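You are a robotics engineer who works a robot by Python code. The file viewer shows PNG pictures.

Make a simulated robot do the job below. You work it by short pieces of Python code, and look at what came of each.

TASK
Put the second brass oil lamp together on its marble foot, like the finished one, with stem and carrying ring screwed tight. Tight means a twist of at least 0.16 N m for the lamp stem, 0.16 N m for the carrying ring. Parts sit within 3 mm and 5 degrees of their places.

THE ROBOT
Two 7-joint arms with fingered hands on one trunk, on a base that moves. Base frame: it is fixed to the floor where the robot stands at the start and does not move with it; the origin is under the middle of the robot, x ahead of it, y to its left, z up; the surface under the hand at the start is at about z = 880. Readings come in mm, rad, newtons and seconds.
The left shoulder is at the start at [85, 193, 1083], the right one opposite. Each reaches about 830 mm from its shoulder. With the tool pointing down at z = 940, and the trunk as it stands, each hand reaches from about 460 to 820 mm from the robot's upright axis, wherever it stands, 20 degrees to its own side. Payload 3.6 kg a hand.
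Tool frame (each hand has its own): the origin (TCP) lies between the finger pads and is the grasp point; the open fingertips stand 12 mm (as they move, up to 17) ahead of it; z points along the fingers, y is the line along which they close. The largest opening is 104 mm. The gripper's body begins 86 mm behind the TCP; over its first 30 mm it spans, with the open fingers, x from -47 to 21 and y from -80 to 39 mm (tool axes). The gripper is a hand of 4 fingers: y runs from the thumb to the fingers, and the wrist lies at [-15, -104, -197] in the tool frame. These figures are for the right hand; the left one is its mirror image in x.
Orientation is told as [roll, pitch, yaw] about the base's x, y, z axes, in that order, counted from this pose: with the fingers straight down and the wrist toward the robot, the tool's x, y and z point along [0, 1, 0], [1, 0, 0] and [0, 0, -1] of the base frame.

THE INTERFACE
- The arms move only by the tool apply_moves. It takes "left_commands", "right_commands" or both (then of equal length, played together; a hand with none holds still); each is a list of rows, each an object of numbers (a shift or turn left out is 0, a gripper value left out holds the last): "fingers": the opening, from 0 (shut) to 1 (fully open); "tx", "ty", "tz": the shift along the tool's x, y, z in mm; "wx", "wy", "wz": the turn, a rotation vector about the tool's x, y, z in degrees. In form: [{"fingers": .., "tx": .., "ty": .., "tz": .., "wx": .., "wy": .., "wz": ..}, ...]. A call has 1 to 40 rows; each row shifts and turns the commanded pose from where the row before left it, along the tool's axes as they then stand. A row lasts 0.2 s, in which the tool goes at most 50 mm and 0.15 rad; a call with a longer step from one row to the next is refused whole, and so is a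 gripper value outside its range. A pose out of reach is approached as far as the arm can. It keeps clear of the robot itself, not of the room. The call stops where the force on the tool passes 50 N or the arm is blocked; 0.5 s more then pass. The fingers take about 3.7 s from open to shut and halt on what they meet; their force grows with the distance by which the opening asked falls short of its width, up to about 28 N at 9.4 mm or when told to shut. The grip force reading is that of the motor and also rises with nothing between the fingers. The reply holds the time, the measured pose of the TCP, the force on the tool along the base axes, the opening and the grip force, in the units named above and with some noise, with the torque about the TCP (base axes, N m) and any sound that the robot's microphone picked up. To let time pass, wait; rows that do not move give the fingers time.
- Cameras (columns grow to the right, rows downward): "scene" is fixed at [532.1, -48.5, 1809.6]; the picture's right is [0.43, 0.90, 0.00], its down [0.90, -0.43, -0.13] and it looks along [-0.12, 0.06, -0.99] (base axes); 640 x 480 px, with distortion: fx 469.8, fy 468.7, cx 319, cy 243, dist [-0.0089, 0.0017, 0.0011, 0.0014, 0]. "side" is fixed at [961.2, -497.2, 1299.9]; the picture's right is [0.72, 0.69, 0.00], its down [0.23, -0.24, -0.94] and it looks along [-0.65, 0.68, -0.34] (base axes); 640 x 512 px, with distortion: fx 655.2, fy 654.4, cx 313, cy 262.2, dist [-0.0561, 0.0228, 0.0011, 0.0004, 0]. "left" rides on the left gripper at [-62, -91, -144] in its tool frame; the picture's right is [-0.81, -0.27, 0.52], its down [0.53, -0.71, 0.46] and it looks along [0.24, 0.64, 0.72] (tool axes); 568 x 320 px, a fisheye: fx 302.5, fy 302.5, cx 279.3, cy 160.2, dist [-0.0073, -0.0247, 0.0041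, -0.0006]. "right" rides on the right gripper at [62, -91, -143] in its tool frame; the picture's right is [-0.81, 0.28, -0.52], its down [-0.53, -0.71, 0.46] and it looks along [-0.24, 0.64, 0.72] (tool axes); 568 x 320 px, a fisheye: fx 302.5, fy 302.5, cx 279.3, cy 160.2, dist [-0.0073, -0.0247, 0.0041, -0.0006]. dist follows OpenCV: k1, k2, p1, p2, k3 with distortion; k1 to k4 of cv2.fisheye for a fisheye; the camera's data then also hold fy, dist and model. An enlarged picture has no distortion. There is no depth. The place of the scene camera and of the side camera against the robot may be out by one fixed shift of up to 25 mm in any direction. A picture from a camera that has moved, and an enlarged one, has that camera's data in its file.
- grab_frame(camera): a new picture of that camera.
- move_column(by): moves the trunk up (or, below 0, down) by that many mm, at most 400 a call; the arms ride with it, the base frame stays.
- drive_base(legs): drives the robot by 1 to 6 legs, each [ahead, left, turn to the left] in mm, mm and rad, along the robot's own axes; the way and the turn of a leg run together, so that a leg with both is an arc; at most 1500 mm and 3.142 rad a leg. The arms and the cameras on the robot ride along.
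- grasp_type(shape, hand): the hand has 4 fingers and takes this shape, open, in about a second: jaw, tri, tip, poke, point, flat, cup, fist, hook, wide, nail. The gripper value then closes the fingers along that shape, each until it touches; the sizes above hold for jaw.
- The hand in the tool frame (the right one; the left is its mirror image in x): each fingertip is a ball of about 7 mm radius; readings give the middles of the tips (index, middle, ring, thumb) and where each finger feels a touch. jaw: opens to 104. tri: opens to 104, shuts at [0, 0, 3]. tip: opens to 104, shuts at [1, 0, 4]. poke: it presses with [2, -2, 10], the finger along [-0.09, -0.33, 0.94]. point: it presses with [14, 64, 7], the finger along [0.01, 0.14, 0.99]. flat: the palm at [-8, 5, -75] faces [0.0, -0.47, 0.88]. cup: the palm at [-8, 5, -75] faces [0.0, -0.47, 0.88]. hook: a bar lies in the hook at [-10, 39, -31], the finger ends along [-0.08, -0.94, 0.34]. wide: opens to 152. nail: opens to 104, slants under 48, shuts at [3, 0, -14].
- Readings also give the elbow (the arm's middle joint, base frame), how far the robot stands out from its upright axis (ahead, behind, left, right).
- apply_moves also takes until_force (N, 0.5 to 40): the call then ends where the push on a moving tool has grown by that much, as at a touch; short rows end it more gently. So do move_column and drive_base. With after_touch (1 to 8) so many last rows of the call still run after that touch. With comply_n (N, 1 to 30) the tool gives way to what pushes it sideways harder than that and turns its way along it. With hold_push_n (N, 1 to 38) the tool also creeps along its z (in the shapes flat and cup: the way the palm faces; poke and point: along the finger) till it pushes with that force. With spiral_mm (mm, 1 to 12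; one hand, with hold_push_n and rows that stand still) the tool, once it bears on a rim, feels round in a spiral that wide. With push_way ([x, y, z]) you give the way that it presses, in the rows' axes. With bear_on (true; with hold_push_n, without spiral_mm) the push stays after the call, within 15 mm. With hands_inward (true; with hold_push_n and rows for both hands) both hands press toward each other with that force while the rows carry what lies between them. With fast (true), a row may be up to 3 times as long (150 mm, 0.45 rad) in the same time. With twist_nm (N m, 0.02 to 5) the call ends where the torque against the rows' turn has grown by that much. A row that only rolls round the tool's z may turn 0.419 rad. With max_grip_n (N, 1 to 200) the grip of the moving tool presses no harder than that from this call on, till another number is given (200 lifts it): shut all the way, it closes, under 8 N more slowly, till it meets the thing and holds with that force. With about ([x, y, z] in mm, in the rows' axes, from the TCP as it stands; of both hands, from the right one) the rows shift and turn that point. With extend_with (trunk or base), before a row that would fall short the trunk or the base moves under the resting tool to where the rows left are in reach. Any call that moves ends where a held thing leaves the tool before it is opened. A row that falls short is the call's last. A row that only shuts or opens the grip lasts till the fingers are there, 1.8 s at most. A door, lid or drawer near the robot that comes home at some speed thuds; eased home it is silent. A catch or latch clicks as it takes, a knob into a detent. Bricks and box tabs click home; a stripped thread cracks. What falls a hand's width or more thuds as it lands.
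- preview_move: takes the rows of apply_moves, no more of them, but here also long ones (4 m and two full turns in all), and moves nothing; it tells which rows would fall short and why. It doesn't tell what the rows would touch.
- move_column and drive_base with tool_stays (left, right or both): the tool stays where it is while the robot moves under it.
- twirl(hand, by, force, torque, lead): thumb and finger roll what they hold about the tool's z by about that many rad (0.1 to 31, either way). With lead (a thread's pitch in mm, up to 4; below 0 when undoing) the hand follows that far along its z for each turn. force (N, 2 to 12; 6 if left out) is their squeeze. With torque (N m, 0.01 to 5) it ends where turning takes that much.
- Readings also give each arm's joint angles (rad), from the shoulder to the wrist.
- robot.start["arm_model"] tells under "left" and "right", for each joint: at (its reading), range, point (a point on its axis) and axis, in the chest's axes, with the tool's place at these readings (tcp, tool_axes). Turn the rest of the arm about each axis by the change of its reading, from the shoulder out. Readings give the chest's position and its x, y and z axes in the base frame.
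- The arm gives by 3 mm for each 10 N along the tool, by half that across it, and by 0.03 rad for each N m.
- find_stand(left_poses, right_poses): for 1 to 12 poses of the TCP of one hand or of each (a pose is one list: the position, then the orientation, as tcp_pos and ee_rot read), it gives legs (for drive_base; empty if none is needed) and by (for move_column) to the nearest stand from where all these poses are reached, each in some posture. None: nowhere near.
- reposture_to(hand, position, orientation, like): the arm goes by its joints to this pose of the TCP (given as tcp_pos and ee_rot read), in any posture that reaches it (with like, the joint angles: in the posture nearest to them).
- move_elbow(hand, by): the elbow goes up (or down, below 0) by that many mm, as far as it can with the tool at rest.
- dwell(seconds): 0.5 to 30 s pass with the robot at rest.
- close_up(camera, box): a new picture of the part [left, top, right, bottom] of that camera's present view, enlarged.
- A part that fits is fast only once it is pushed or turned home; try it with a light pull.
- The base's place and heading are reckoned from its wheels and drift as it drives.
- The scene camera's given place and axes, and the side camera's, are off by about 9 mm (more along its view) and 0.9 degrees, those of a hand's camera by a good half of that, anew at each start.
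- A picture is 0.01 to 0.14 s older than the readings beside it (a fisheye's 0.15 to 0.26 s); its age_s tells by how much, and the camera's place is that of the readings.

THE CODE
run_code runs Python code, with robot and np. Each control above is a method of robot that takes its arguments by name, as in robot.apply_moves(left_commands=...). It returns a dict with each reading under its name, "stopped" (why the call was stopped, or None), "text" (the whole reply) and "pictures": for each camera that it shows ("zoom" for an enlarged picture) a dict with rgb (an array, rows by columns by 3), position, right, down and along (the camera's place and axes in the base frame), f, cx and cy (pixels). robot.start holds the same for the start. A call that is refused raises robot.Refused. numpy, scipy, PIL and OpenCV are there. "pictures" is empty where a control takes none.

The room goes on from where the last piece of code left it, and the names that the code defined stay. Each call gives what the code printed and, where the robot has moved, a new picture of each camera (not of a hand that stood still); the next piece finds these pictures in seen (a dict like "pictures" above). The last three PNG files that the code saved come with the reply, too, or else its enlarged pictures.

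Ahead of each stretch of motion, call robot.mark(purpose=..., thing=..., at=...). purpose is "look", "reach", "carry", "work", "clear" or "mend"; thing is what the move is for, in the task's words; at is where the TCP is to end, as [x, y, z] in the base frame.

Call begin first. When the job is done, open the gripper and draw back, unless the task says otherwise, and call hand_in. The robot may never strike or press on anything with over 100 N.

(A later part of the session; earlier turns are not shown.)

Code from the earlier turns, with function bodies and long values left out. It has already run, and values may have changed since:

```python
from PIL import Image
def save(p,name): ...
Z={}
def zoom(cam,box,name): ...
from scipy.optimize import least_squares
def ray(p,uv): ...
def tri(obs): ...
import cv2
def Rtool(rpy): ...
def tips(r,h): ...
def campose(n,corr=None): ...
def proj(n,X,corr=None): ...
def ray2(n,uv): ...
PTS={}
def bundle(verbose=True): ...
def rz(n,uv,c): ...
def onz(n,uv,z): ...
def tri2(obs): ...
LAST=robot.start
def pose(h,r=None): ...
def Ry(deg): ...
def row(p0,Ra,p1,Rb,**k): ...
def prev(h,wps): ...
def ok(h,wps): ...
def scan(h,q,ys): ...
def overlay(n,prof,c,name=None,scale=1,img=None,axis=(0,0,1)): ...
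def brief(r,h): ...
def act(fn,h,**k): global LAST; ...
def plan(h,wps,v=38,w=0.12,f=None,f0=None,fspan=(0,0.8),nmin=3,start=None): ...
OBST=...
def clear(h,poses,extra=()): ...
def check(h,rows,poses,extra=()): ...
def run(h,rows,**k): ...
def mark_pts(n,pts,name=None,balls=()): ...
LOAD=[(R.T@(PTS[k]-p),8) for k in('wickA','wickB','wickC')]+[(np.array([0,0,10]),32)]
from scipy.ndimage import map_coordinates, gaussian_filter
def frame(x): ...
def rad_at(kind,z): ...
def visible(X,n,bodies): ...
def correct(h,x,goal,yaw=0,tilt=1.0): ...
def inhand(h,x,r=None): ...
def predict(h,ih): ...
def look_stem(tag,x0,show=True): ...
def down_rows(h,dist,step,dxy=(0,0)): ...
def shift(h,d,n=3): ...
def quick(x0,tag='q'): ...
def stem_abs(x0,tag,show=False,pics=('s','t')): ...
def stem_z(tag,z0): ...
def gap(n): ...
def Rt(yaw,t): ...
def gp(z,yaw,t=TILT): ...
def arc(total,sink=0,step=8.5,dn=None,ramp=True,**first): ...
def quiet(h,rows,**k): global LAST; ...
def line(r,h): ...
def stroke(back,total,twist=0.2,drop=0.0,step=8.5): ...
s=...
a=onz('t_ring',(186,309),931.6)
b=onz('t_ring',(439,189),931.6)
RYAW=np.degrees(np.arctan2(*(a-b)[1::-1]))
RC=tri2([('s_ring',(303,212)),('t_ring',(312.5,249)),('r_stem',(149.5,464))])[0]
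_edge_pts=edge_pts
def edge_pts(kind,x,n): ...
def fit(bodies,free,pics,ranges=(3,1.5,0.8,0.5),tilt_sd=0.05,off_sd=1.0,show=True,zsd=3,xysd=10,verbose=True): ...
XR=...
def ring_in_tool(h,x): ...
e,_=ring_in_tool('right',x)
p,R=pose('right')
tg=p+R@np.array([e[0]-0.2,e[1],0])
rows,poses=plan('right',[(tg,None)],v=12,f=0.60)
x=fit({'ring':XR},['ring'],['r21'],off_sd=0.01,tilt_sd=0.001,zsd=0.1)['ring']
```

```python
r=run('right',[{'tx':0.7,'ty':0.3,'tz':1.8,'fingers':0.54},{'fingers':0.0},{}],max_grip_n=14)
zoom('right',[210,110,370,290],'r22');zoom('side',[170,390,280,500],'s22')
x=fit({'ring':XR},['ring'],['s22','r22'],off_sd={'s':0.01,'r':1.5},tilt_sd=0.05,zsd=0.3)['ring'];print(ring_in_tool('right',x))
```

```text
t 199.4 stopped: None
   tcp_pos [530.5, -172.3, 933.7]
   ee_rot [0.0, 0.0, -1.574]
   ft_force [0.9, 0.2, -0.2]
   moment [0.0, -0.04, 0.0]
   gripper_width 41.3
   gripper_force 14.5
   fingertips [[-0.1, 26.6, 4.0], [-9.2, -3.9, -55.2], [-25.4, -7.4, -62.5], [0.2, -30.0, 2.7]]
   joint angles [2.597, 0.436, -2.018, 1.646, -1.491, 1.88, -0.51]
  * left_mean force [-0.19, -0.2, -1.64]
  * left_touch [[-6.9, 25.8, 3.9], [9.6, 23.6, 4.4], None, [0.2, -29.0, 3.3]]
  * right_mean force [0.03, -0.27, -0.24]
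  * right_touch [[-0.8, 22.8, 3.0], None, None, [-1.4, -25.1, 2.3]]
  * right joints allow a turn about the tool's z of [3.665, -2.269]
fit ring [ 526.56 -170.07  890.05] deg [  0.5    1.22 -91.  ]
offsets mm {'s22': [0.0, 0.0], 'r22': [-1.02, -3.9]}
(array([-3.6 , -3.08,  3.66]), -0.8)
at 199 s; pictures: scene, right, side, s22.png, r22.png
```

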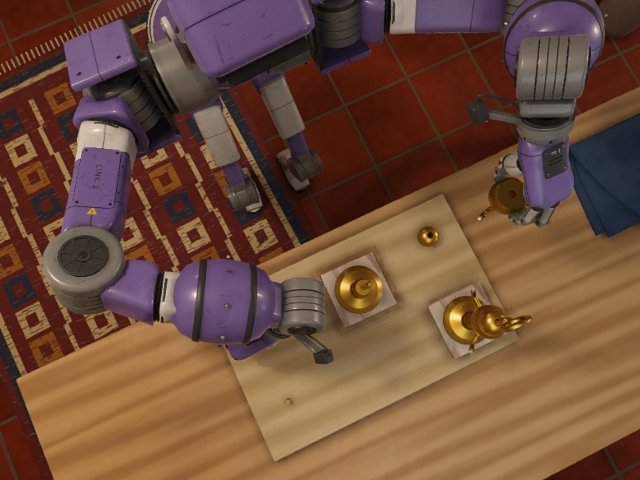

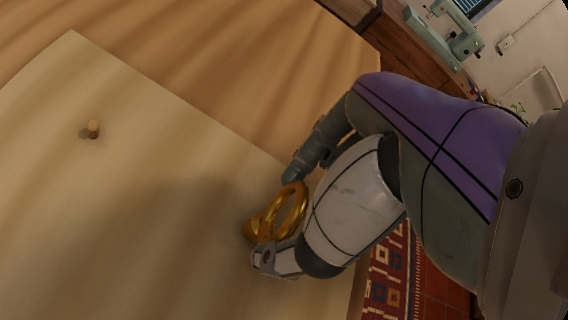

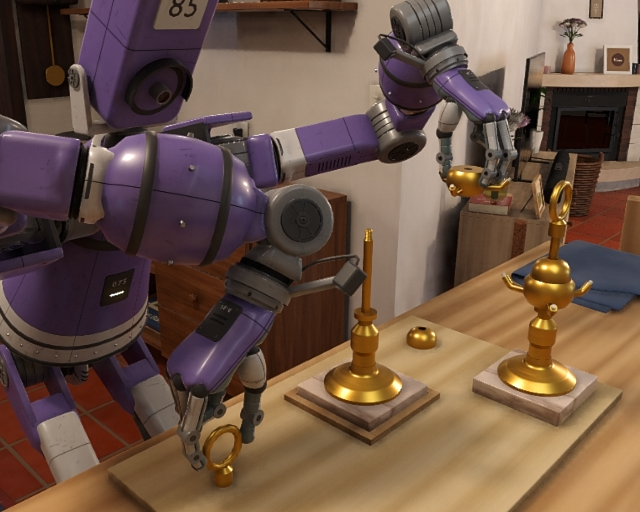

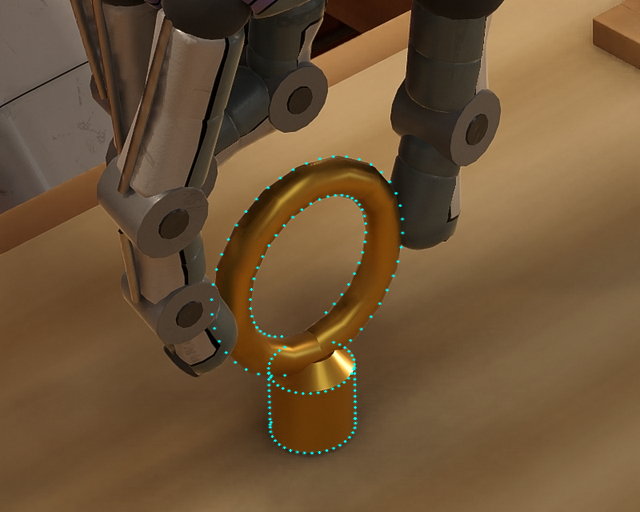

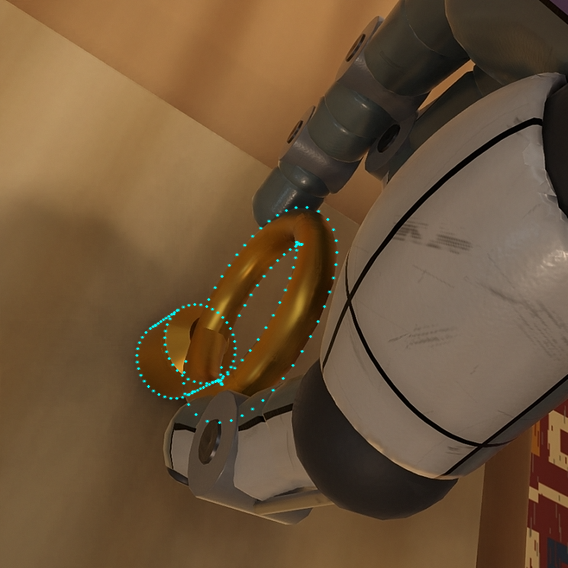

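```python
rows,poses=plan('right',[((530,-173,965),-90),((522,-185,1070),-40),((515,-185,1140),25)],v=30,w=0.135)
if check('right',rows,poses):
    robot.mark(purpose='carry',thing='carrying ring',at=[515.,-185.,1140.])
    r=run('right',rows)
    zoom('side',[320,280,410,385],'s23');zoom('side',[330,195,420,310],'s23u');zoom('scene',[325,255,395,325],'t23')
    XS=fit({'stem':[528.5,39.6,941.8,0,0]},['stem'],['s23','s23u','t23'],off_sd=0.01,tilt_sd=0.002,zsd=0.3)['stem']
    zoom('right',[210,110,370,290],'r23')
```

```text
20 rows; every row is in reach {'finlamp': (224.9, 'wrist', 0), 'stem': (50.3, 'wrist', 0)}
t 203.7 stopped: None
   tcp_pos [515.9, -185.8, 1141.6]
   ee_rot [0.002, -0.001, 0.437]
   ft_force [-0.2, 0.1, -1.2]
   moment [-0.01, 0.04, -0.05]
   gripper_width 41.1
   gripper_force 13.7
   fingertips [[-0.1, 26.6, 4.0], [-9.6, -3.1, -58.3], [-25.1, -4.4, -66.3], [0.2, -30.0, 2.7]]
   joint angles [2.618, 0.932, -1.318, 1.742, -1.452, 1.536, -2.693]
  * left_touch [[-5.4, 23.8, 3.7], [8.6, 24.5, 3.6], None, [0.5, -29.4, 3.0]]
  * right_touch [[-1.1, 23.8, 2.6], None, None, [-1.5, -24.4, 3.2]]
  * right joints allow a turn about the tool's z of [1.396, -0.175]
fit stem [528.18  39.63 941.88] deg [-0.08  0.12]
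offsets mm {'s23': [0.01, 0.0], 's23u': [0.01, -0.0], 't23': [-0.01, -0.01]}
at 204 s; pictures: scene, right, side, s23u.png, t23.png, r23.png
```

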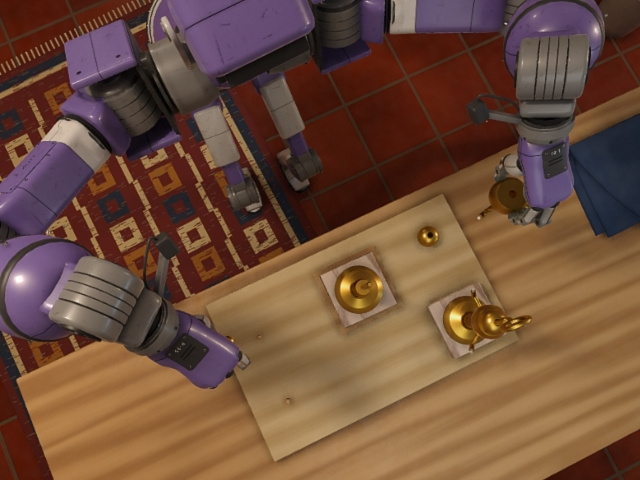

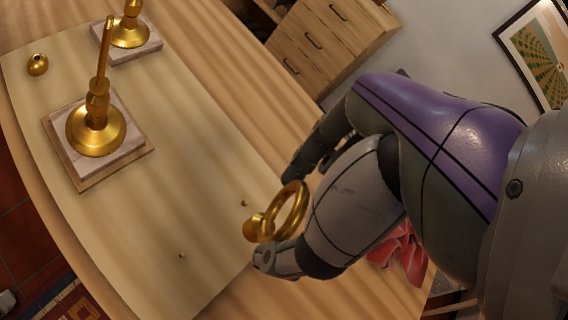

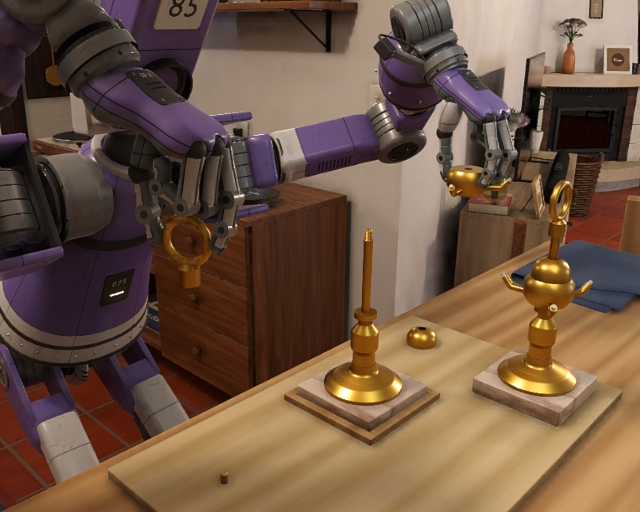

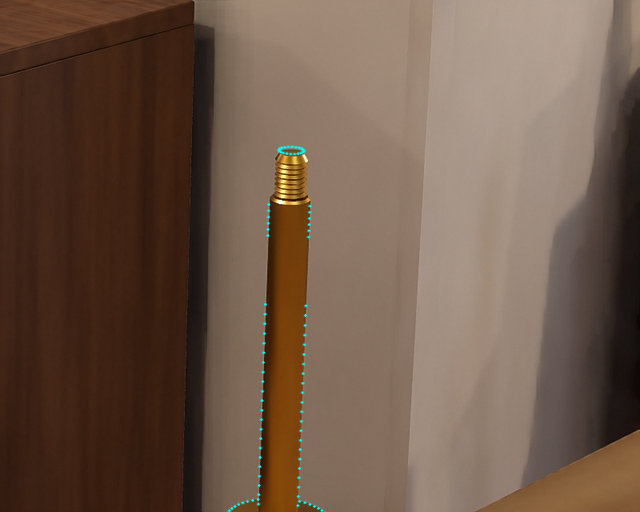

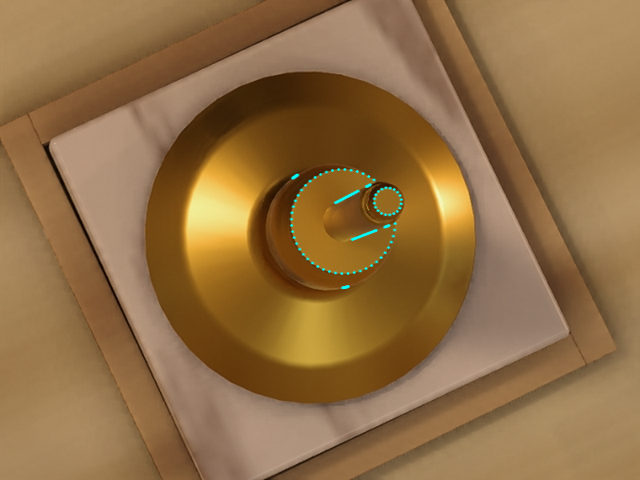

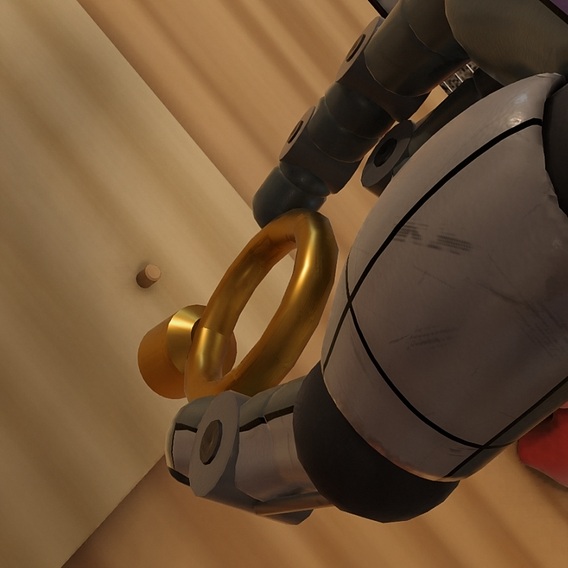

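```python
zoom('side',[425,140,525,220],'s24');zoom('left',[225,130,385,320],'l24');zoom('scene',[465,160,545,240],'t24')
p,R=pose('left');x0=[*(p+R@np.array([0.3,-1.5,27.5])),0,0]
xr=fit({'res':x0},['res'],['s24','l24','t24'],off_sd={'s':0.01,'t':0.5,'l':1.0})['res']
print(inhand('left',xr))
```

```text
fit res [ 497.09  289.76 1092.25] deg [ 0.86 -0.52]
offsets mm {'s24': [0.0, 0.0], 'l24': [0.34, -1.75], 't24': [-0.02, -0.32]}
(array([ 2.92028334, -0.4139946 , 29.05044997]), array([-0.01096316,  0.00799633, -0.99990793]))
at 204 s; pictures: s24.png, l24.png, t24.png
```

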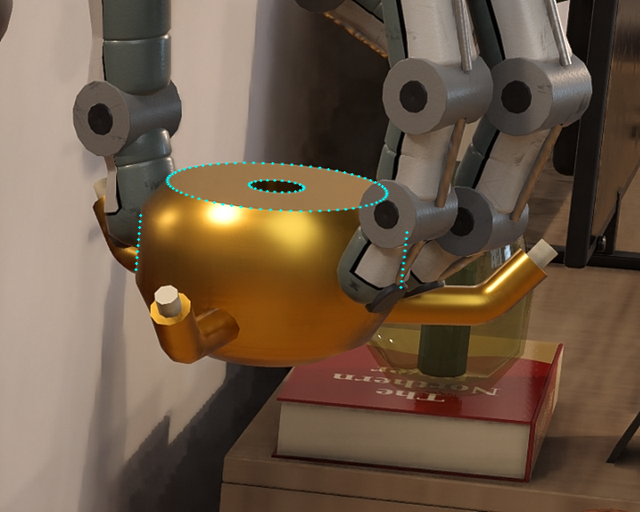

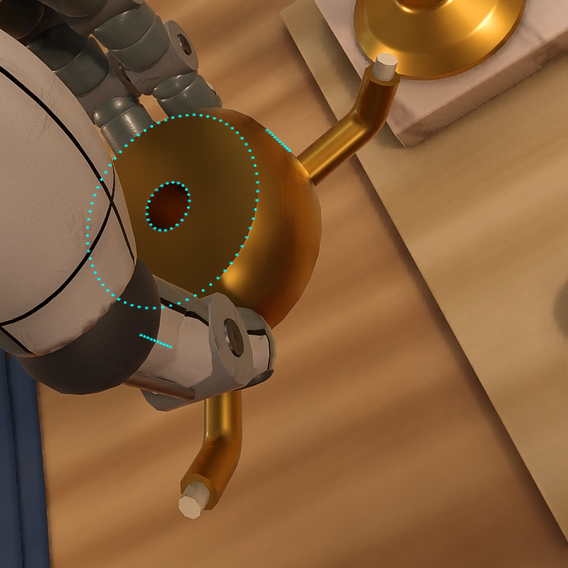

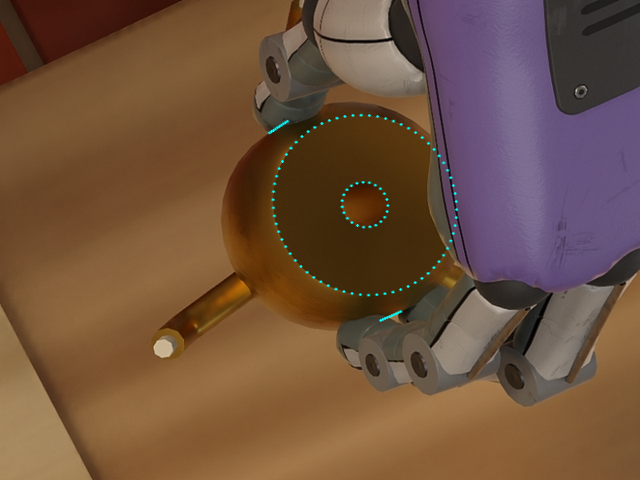

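```python
wB=tri2([('s24',(167,293)),('t24',(164,347))])[0];c,Rb=frame(xr);d=wB-(c+24*Rb[:,2]);aB=np.degrees(np.arctan2(d[1],d[0]));print(wB,d,aB)
TIP=frame(XS)[0]+162*frame(XS)[1][:,2];print(TIP)
IH=inhand('left',xr)
q,Rq=correct('left',xr,TIP+[0,0.5,5],yaw=-60-aB,tilt=0.8)
rows,poses=plan('left',[((q[0]-4,q[1]+45,q[2]+16),Rq),(q,Rq)],v=34)
if check('left',rows,poses,LOAD[:3]):
    robot.mark(purpose='carry',thing='oil reservoir of the second lamp',at=[float(q[0]),float(q[1]),1034.])
    r=run('left',rows+[{}])
    def look_on(kind,tag,x0,h='left',show=True):
        zoom('side',[320,165,425,265],'s'+tag);zoom('left',[235,140,385,290],'l'+tag);zoom('right',[60,0,170,110],'r'+tag);zoom('scene',[335,250,405,320],'t'+tag)
        B=fit({'stem':XS,kind:x0},[kind],['r'+tag,'s'+tag,'l'+tag,'t'+tag],off_sd={'s':0.01,'t':0.01,'l':2,'r':2},show=show)
        print('base - tip',(B[kind][:3]-TIP).round(2));return B[kind]
    xr=look_on('res','25',predict('left',IH))
```

```text
[ 508.   232.  1116.1] [ 10.54954038 -57.54781732  -0.1437146 ] -79.61200216670612
[ 527.94856033   39.97596216 1103.87479629]
11 rows; every row is in reach {'finlamp': (56.1, 'hand', 3), 'stem': (21.9, 'hand', 10)}
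t 206.5 stopped: None
   tcp_pos [529.9, 36.9, 1137.2]
   ee_rot [-0.009, -0.009, 0.342]
   ft_force [0.2, 1.0, -1.7]
   moment [0.0, 0.05, -0.01]
   gripper_width 42.2
   gripper_force 17.9
   fingertips [[-9.6, 28.1, 3.9], [8.2, 28.1, 3.7], [24.7, -4.2, -65.9], [-0.8, -31.9, 2.5]]
   joint angles [2.663, 0.361, -1.391, 1.609, 1.391, -1.897, 1.494]
  * left_touch [[-6.3, 24.9, 3.5], [8.6, 24.7, 3.8], None, [0.9, -29.4, 3.2]]
  * right_touch [[-0.9, 22.3, 2.7], None, None, [-1.9, -24.6, 2.4]]
  * left joints allow a turn about the tool's z of [2.443, -0.873]
fit res [ 528.36   37.4  1109.71] deg [ 0.23 -0.07]
offsets mm {'r25': [0.5, 0.73], 's25': [0.01, -0.01], 'l25': [0.48, -0.83], 't25': [0.0, -0.0]}
base - tip [ 0.41 -2.57  5.84]
at 207 s; pictures: scene, left, side, s25.png, l25.png, t25.png
```

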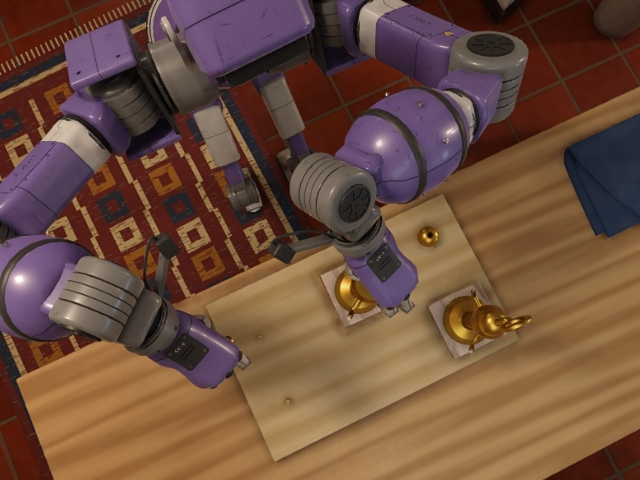

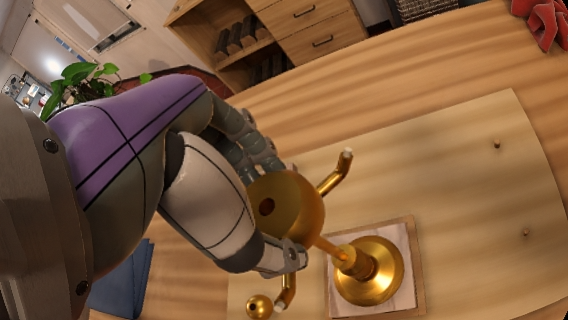

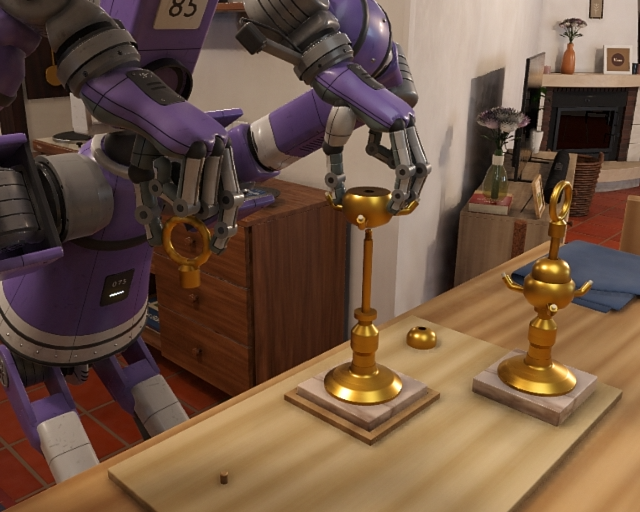

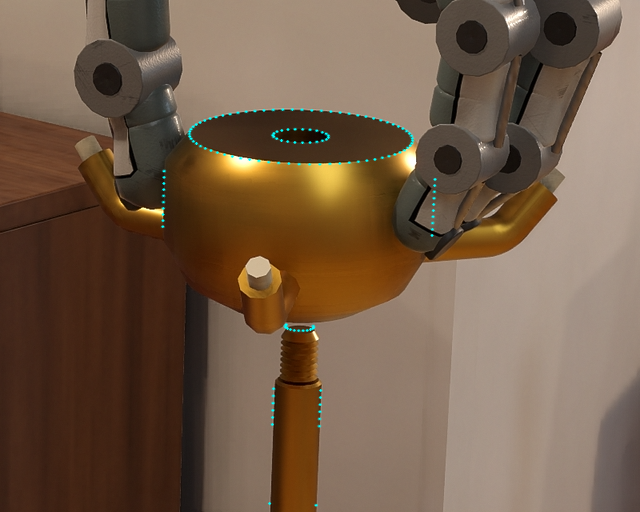

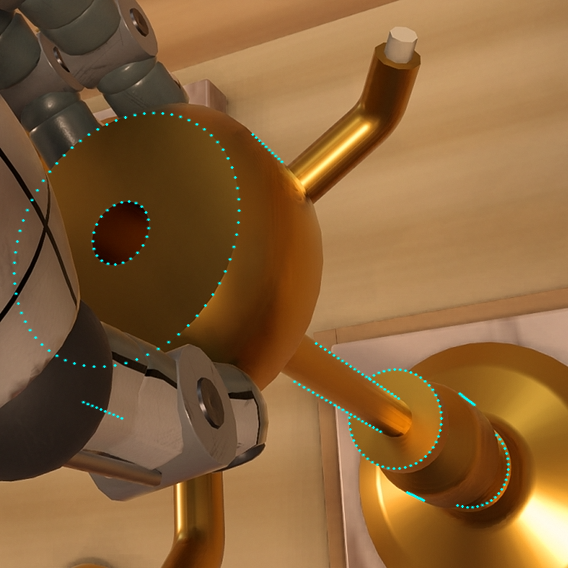

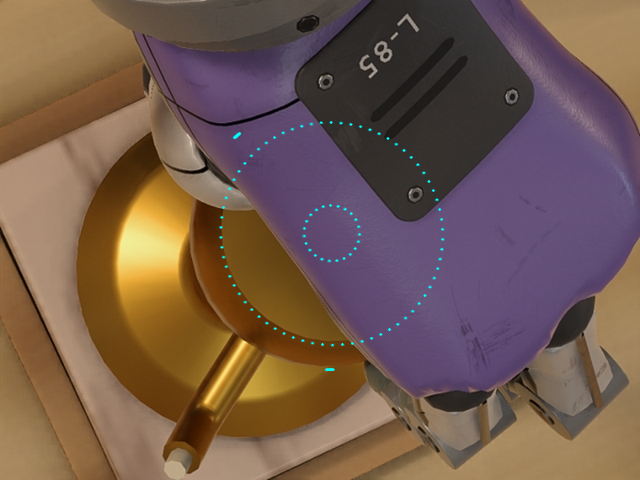

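```python
IH=inhand('left',xr)
r=run('left',shift('left',[-0.3,1.7,-3.5],2)+shift('left',[0,0,-8],4),until_force=2.5)
xr=look_on('res','26',predict('left',IH))
```

```text
t 208.0 stopped: None
   tcp_pos [529.4, 37.6, 1125.2]
   ee_rot [-0.009, -0.009, 0.342]
   ft_force [-0.1, -1.0, -2.1]
   moment [0.01, -0.04, 0.04]
   gripper_width 43.0
   gripper_force 17.9
   fingertips [[-8.2, 27.8, 4.3], [8.2, 28.1, 3.7], [24.7, -4.2, -65.9], [0.3, -32.9, 2.7]]
   joint angles [2.642, 0.377, -1.396, 1.648, 1.379, -1.888, 1.517]
  * left_touch [[-6.6, 24.5, 4.3], [9.7, 23.6, 3.8], None, [0.3, -29.1, 3.3]]
  * right_touch [[-0.3, 23.9, 2.8], None, None, [-2.2, -25.3, 2.9]]
  * left joints allow a turn about the tool's z of [2.618, -1.047]
fit res [ 528.39   39.18 1097.91] deg [-0.12  1.03]
offsets mm {'r26': [0.25, 0.16], 's26': [-0.0, 0.01], 'l26': [0.44, -0.89], 't26': [0.0, -0.0]}
base - tip [ 0.44 -0.8  -5.97]
at 208 s; pictures: scene, left, side, s26.png, l26.png, t26.png
```

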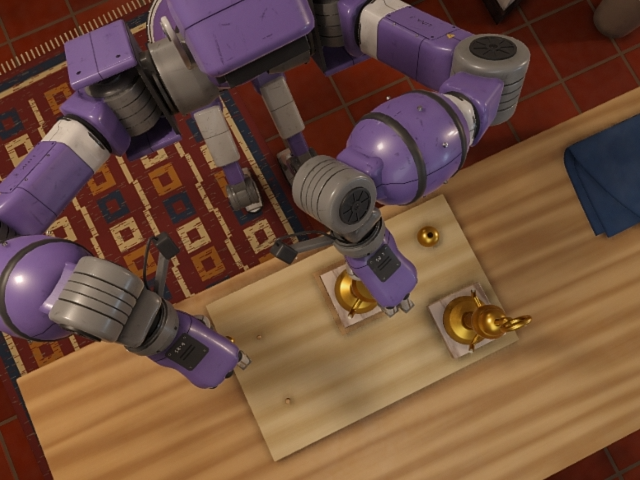

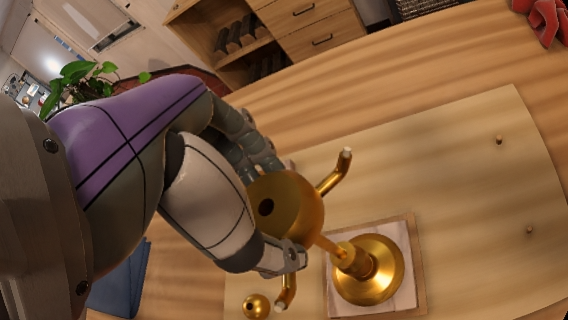

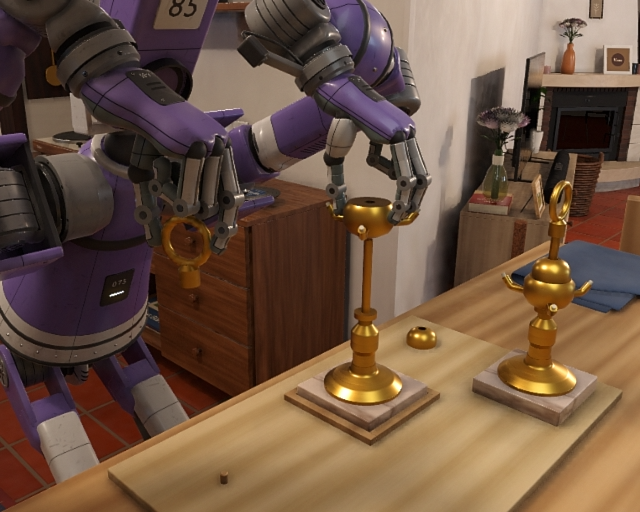

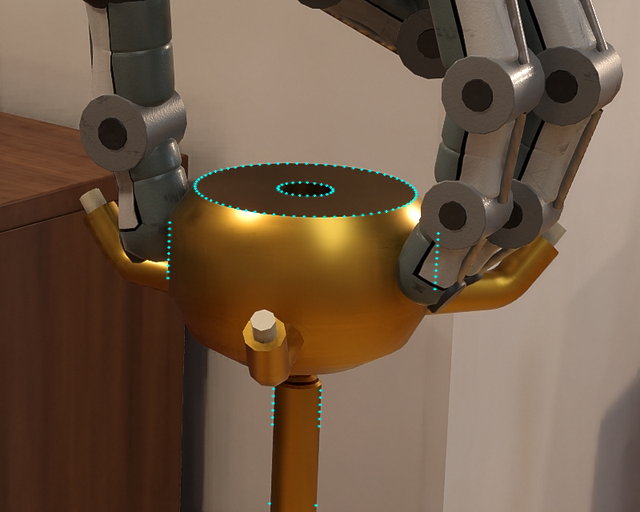

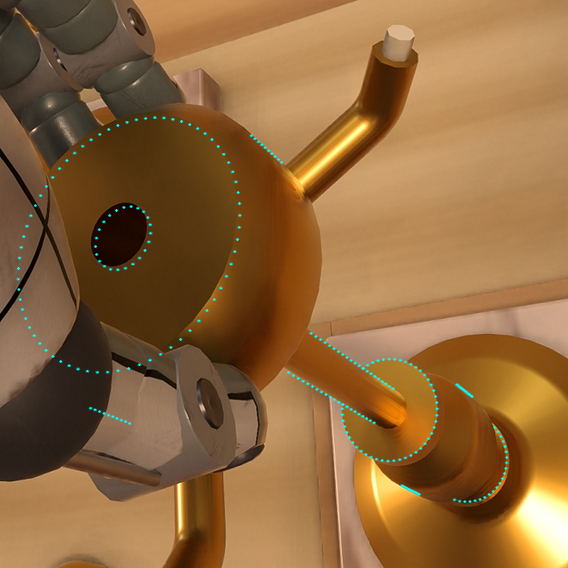

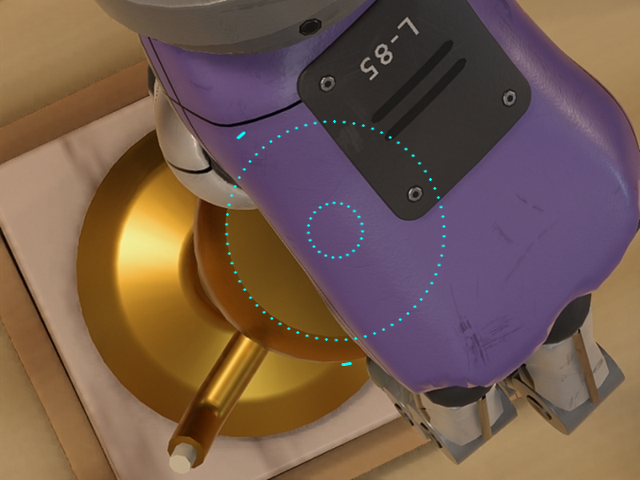

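```python
rows=shift('left',[0,0.3,-9],3)+shift('left',[0,0,-76],16)+shift('left',[0,0,-11],6)
r=run('left',rows,until_force=4.5)
zoom('side',[300,190,440,340],'s27');
```

```text
t 213.7 stopped: stopped in row 25 (left hand): the force on the tool changed by as much as was asked; the commanded pose now lies on the row's line, as far along as the tool got
   tcp_pos [530.1, 38.0, 1034.2]
   ee_rot [-0.009, -0.009, 0.342]
   ft_force [0.6, 0.4, -0.3]
   moment [0.0, -0.02, -0.04]
   gripper_width 43.0
   gripper_force 17.9
   fingertips [[-9.9, 27.8, 4.1], [7.7, 28.1, 3.8], [24.7, -4.2, -65.9], [0.3, -34.1, 2.6]]
   joint angles [2.491, 0.433, -1.477, 1.843, 1.269, -1.808, 1.667]
  * left_touch [[-6.5, 24.6, 4.1], [8.4, 24.0, 4.2], None, [0.6, -29.3, 3.1]]
  * right_touch [[0.3, 23.2, 2.7], None, None, [0.0, -25.4, 2.8]]
  * left joints allow a turn about the tool's z of [2.967, -1.745]
  * stopped in row 25 (left hand) the force on the tool changed by as much as was asked; the commanded pose now lies on the row's line, as far along as the tool got
at 214 s; pictures: scene, left, side, s27.png
```

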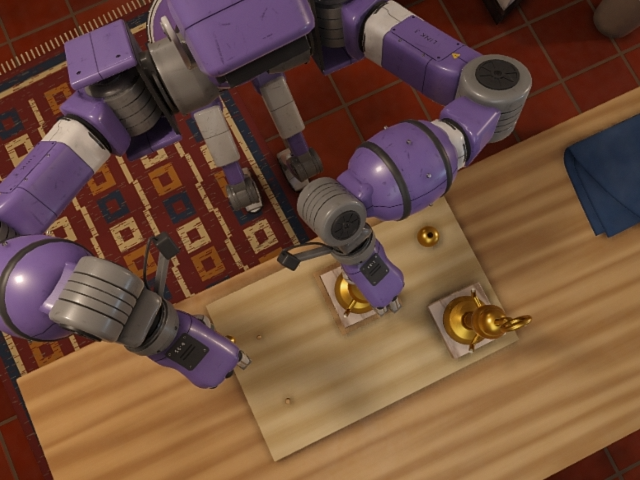

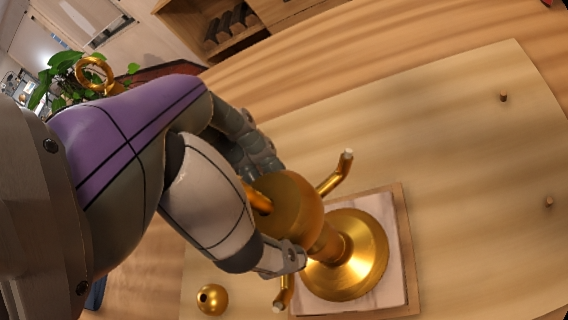

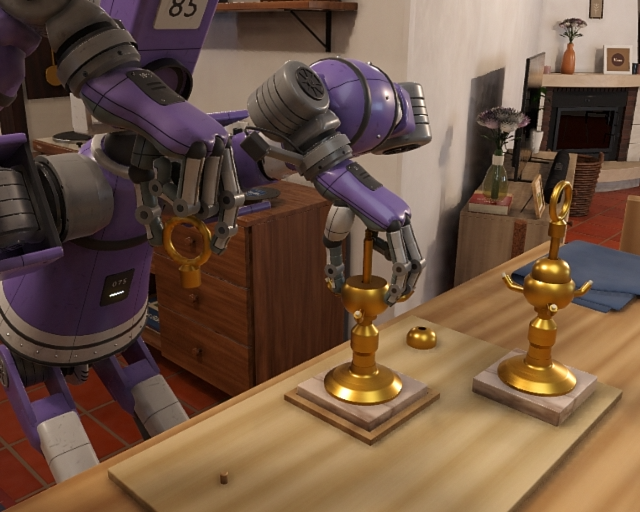

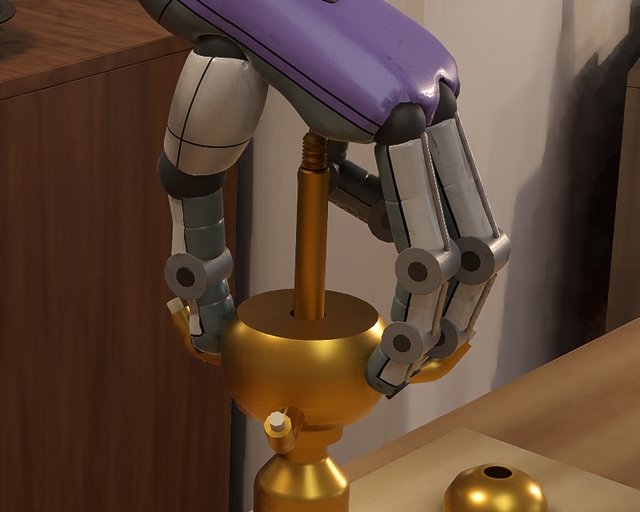

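```python
fit({'stem':XS,'res':[*XS[:2],1005.9,0,0]},['res'],['s27'],off_sd=0.01,xysd=0.1,tilt_sd=0.003,show=False)
LID=PTS['lid'].copy()
robot.mark(purpose='clear',thing='oil reservoir of the second lamp',at=[512.,95.,1078.])
r=run('left',[{'fingers':0.67}])
p,R=pose('left')
rows,poses=plan('left',[((p[0],p[1]+1,1066),None),((512,95,1078),20),((494,195,1020),20),((LID[0],LID[1],932),20)],v=30)
rows[-4]['fingers']=0.56
print([clear('left',[q])['stem'][:2] for q in poses])
if check('left',rows,poses):
    robot.mark(purpose='reach',thing='lid of the second lamp',at=[float(LID[0]),float(LID[1]),902.5])
    r=run('left',rows+[{}])
    zoom('left',[235,140,385,290],'l28');zoom('side',[375,270,470,365],'s28')
    XL=np.array([LID[0],LID[1],891.1,0,0])
    x=fit({'lid':XL},['lid'],['l28'],off_sd=0.01,tilt_sd=0.001,zsd=0.1)['lid'];print(inhand('left',x),inhand('left',XL))
    mark_pts('s28',[LID],balls=tips(LAST,'left'))
```

```text
fit res [ 528.06   39.54 1006.18] deg [-0.19  0.11]
offsets mm {'s27': [0.0, 0.0]}
t 215.2 stopped: None
   tcp_pos [530.1, 37.7, 1034.1]
   ee_rot [-0.009, -0.009, 0.342]
   ft_force [-0.3, 0.0, 0.7]
   moment [0.01, -0.03, -0.02]
   gripper_width 70.9
   gripper_force 0.0
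   fingertips [[-8.7, 42.0, 3.6], [8.9, 41.6, 3.6], [25.0, -6.9, -55.8], [0.2, -43.1, 2.5]]
   joint angles [2.491, 0.433, -1.477, 1.843, 1.269, -1.808, 1.669]
  * left_mean force [0.25, 0.27, 0.12]
  * right_mean force [-0.05, 0.08, -0.75]
  * right_touch [[0.1, 23.3, 3.4], None, None, [-1.6, -24.9, 3.0]]
  * left joints allow a turn about the tool's z of [2.967, -1.745]
[(-5.0, 'hand'), (-5.0, 'hand'), (-5.0, 'hand'), (22.1, 'hand'), (51.3, 'hand'), (78.6, 'hand'), (98.8, 'hand'), (105.5, 'cam'), (100.5, 'cam'), (98.2, 'cam'), (99.0, 'cam'), (99.5, 'cam'), (99.5, 'cam')]
13 rows; every row is in reach {'finlamp': (31.5, 'hand', 7), 'stem': (-5.0, 'hand', 0)}
t 218.2 stopped: None
   tcp_pos [491.5, 211.3, 932.8]
   ee_rot [0.0, -0.001, 0.34]
   ft_force [0.4, 0.2, -0.4]
   moment [0.03, 0.03, 0.0]
   gripper_width 58.4
   gripper_force 0.0
   fingertips [[-9.9, 36.7, 4.2], [9.4, 35.8, 4.5], [25.0, -6.9, -55.8], [-0.2, -37.2, 2.7]]
   joint angles [2.347, 1.058, -1.611, 2.267, 1.077, -1.59, 1.534]
  * right_touch [[0.6, 22.8, 3.3], None, None, [-0.7, -25.1, 3.3]]
  * left joints allow a turn about the tool's z of [4.189, -1.92]
fit lid [493.34 210.27 891.01] deg [-0.01 -0.04]
offsets mm {'l28': [0.0, 0.0]}
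(array([-1.58474633,  1.35384861, 41.79388385]), array([-5.16298772e-04,  6.13736779e-04, -9.99999678e-01])) (array([-0.14767873,  1.11444479, 41.7011353 ]), array([ 0.       ,  0.001    , -0.9999995]))
at 218 s; pictures: scene, left, side, l28.png, s28.png
```

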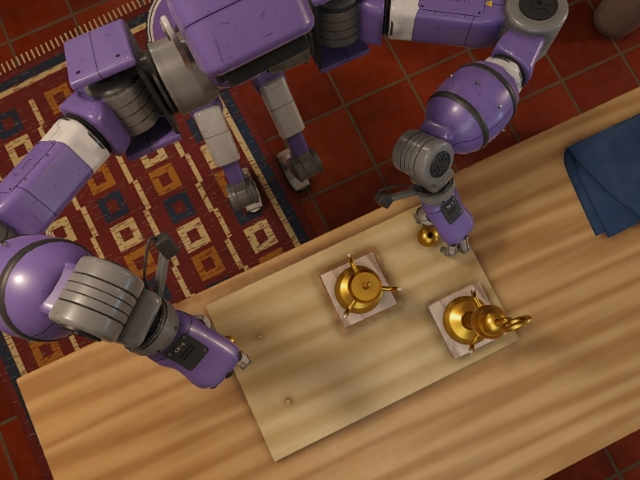

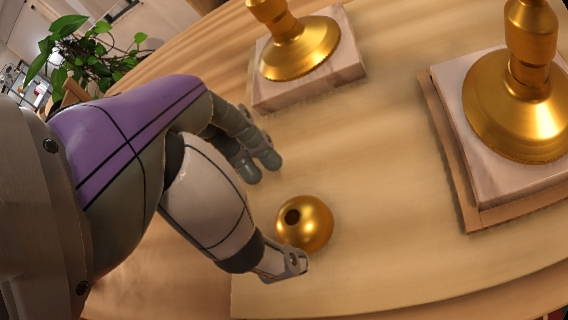

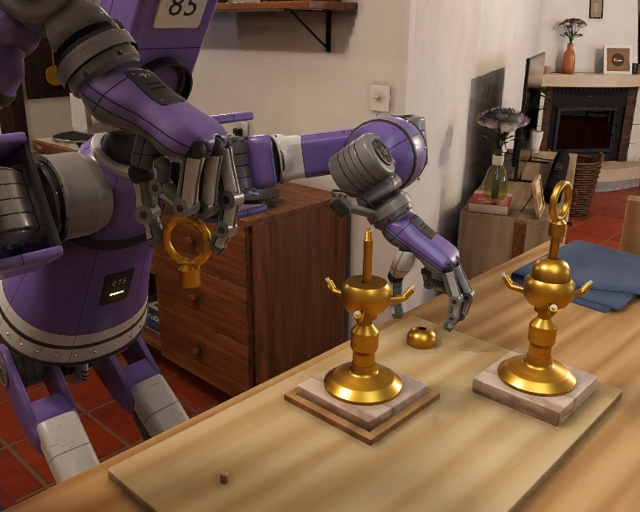

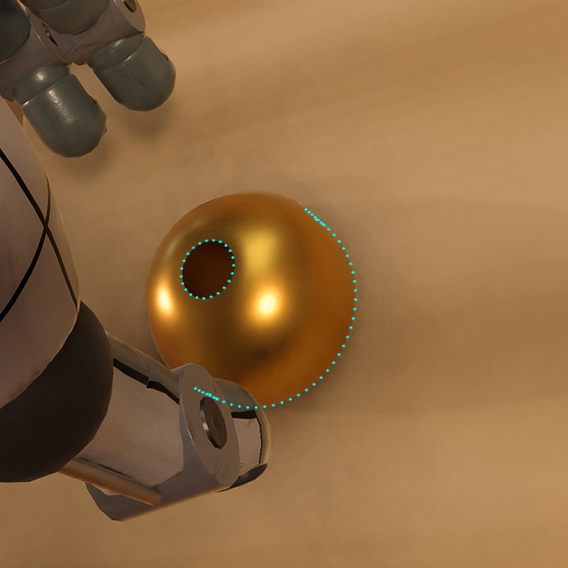

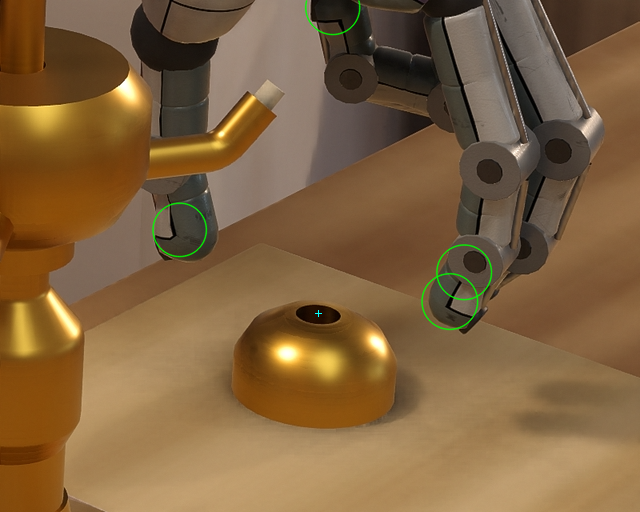

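```python
p,R=pose('left');d=R@np.array([-0.8,0.8,0])
r=run('left',shift('left',[d[0],d[1],-24],5)+shift('left',[0,0,903.2-p[2]+24],3),until_force=2.5)
r=run('left',[{'fingers':0.0},{}],max_grip_n=10)
zoom('left',[235,140,385,290],'l29');zoom('side',[375,270,470,365],'s29');
```

```text
t 220.1 stopped: None
   tcp_pos [492.1, 211.9, 902.9]
   ee_rot [0.0, -0.001, 0.342]
   ft_force [0.4, 0.0, 1.1]
   moment [0.0, -0.06, 0.0]
   gripper_width 58.5
   gripper_force 0.1
   fingertips [[-9.9, 36.7, 4.2], [9.4, 35.8, 4.5], [25.0, -6.9, -55.8], [-0.2, -37.2, 2.7]]
   joint angles [2.278, 1.059, -1.641, 2.272, 0.993, -1.552, 1.564]
  * left_touch [[-13.5, 37.5, 11.7], [13.7, 37.1, 12.0], None, None]
  * right_touch [[0.1, 22.9, 3.3], None, None, [0.6, -25.3, 2.8]]
  * left joints allow a turn about the tool's z of [4.189, -1.571]
t 222.2 stopped: None
   tcp_pos [492.2, 211.7, 902.9]
   ee_rot [0.0, -0.001, 0.342]
   ft_force [-0.2, 0.3, 1.8]
   moment [-0.02, 0.03, 0.04]
   gripper_width 34.5
   gripper_force 10.0
   fingertips [[-8.9, 22.4, 4.2], [9.1, 22.1, 3.1], [25.2, -7.5, -63.2], [0.2, -26.7, 2.7]]
   joint angles [2.278, 1.058, -1.639, 2.272, 0.995, -1.552, 1.564]
  * left_mean force [0.16, 0.05, 1.59]
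  * left_touch [[-7.6, 19.5, 4.6], [6.4, 18.1, 3.2], None, [-0.3, -22.8, 4.4]]
  * right_mean force [0.02, 0.17, -0.55]
  * right_touch [[0.2, 23.1, 2.7], None, None, [-1.0, -24.6, 2.5]]
  * left joints allow a turn about the tool's z of [4.189, -1.571]
at 222 s; pictures: scene, left, side, l29.png, s29.png
```

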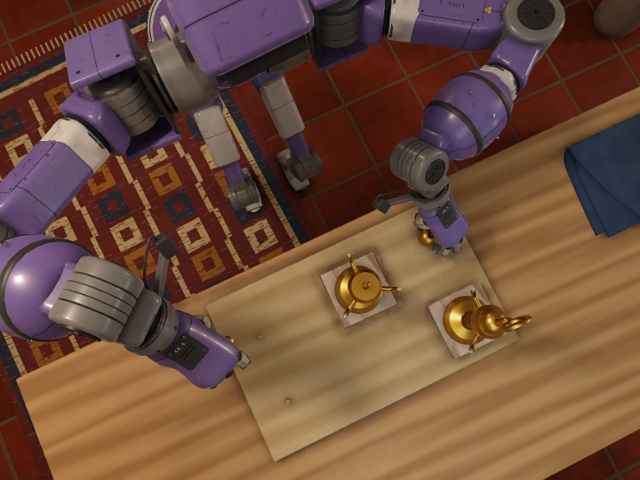

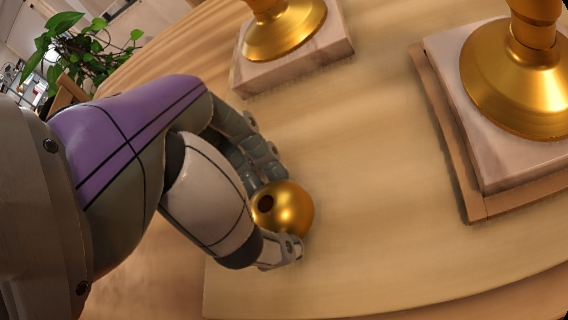

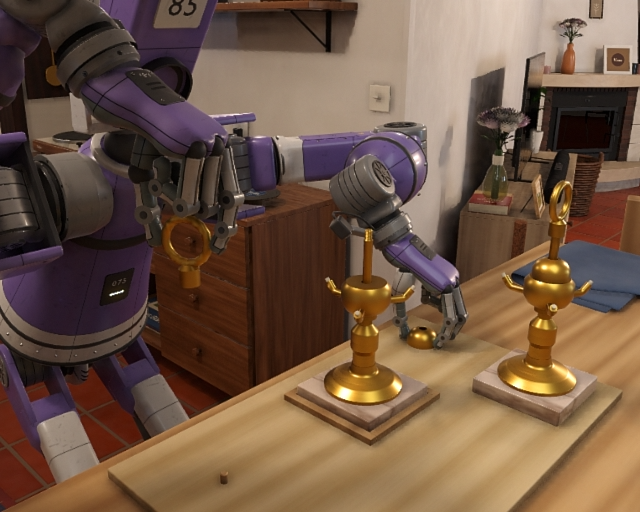

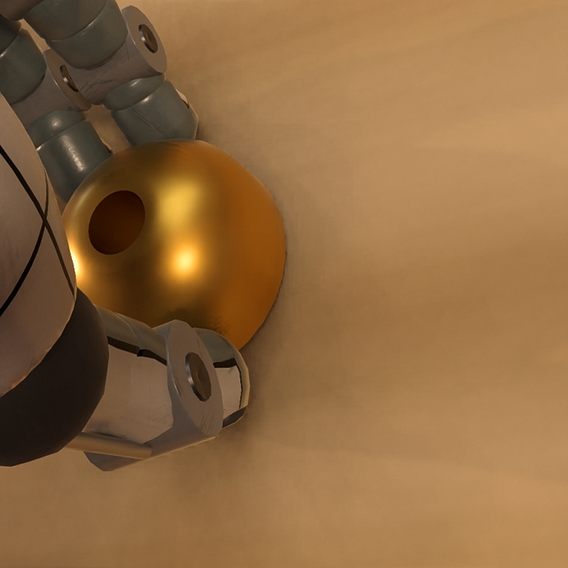

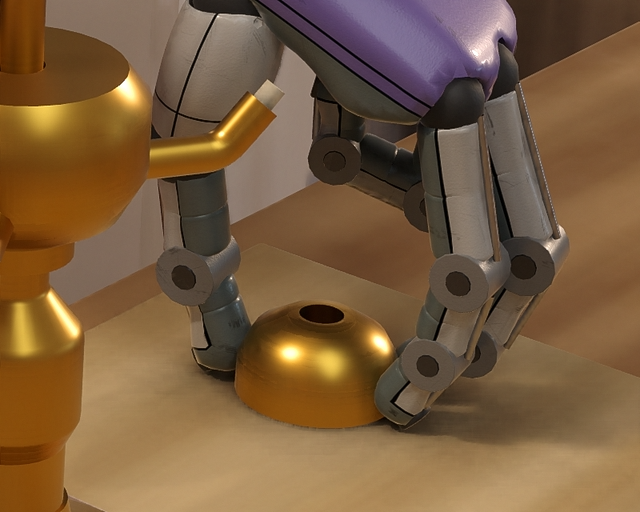

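```python
rows,poses=plan('left',[((492,210,950),20),((503,150,1090),20),((524,62,1133),20),((528.6,39.2,1121),20)],v=34)
if check('left',rows,poses,[(np.array([0,0,3]),23)]):
    robot.mark(purpose='carry',thing='lid of the second lamp',at=[529.,39.,1054.])
    r=run('left',rows+[{}])
    IH=(np.array([1.5,-1,11.8]),np.array([0,0,-1.]))
    xl=look_on('lid','30',predict('left',IH))
```

```text
13 rows; every row is in reach {'finlamp': (30.8, 'hand', 4), 'stem': (-10.0, 'load', 12)}
t 225.1 stopped: None
   tcp_pos [532.3, 39.8, 1122.1]
   ee_rot [-0.001, 0.001, 0.352]
   ft_force [-0.1, 0.2, -0.3]
   moment [0.02, 0.0, -0.04]
   gripper_width 34.3
   gripper_force 10.0
   fingertips [[-8.9, 22.4, 4.2], [9.1, 22.1, 3.1], [25.2, -4.1, -65.2], [0.2, -26.7, 2.7]]
   joint angles [2.679, 0.379, -1.463, 1.635, 1.419, -1.848, 1.52]
  * left_touch [[-5.9, 18.5, 3.8], [7.9, 18.1, 3.0], None, [0.2, -21.8, 3.0]]
  * right_touch [[0.3, 23.4, 2.7], None, None, [-0.2, -24.3, 2.7]]
  * left joints allow a turn about the tool's z of [2.618, -1.047]
fit lid [ 530.27   41.33 1109.9 ] deg [-1.16  1.86]
offsets mm {'r30': [0.33, 0.18], 's30': [0.01, -0.0], 'l30': [1.68, -2.72], 't30': [-0.0, 0.0]}
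base - tip [2.32 1.35 6.02]
at 225 s; pictures: scene, left, side, s30.png, l30.png, t30.png
```

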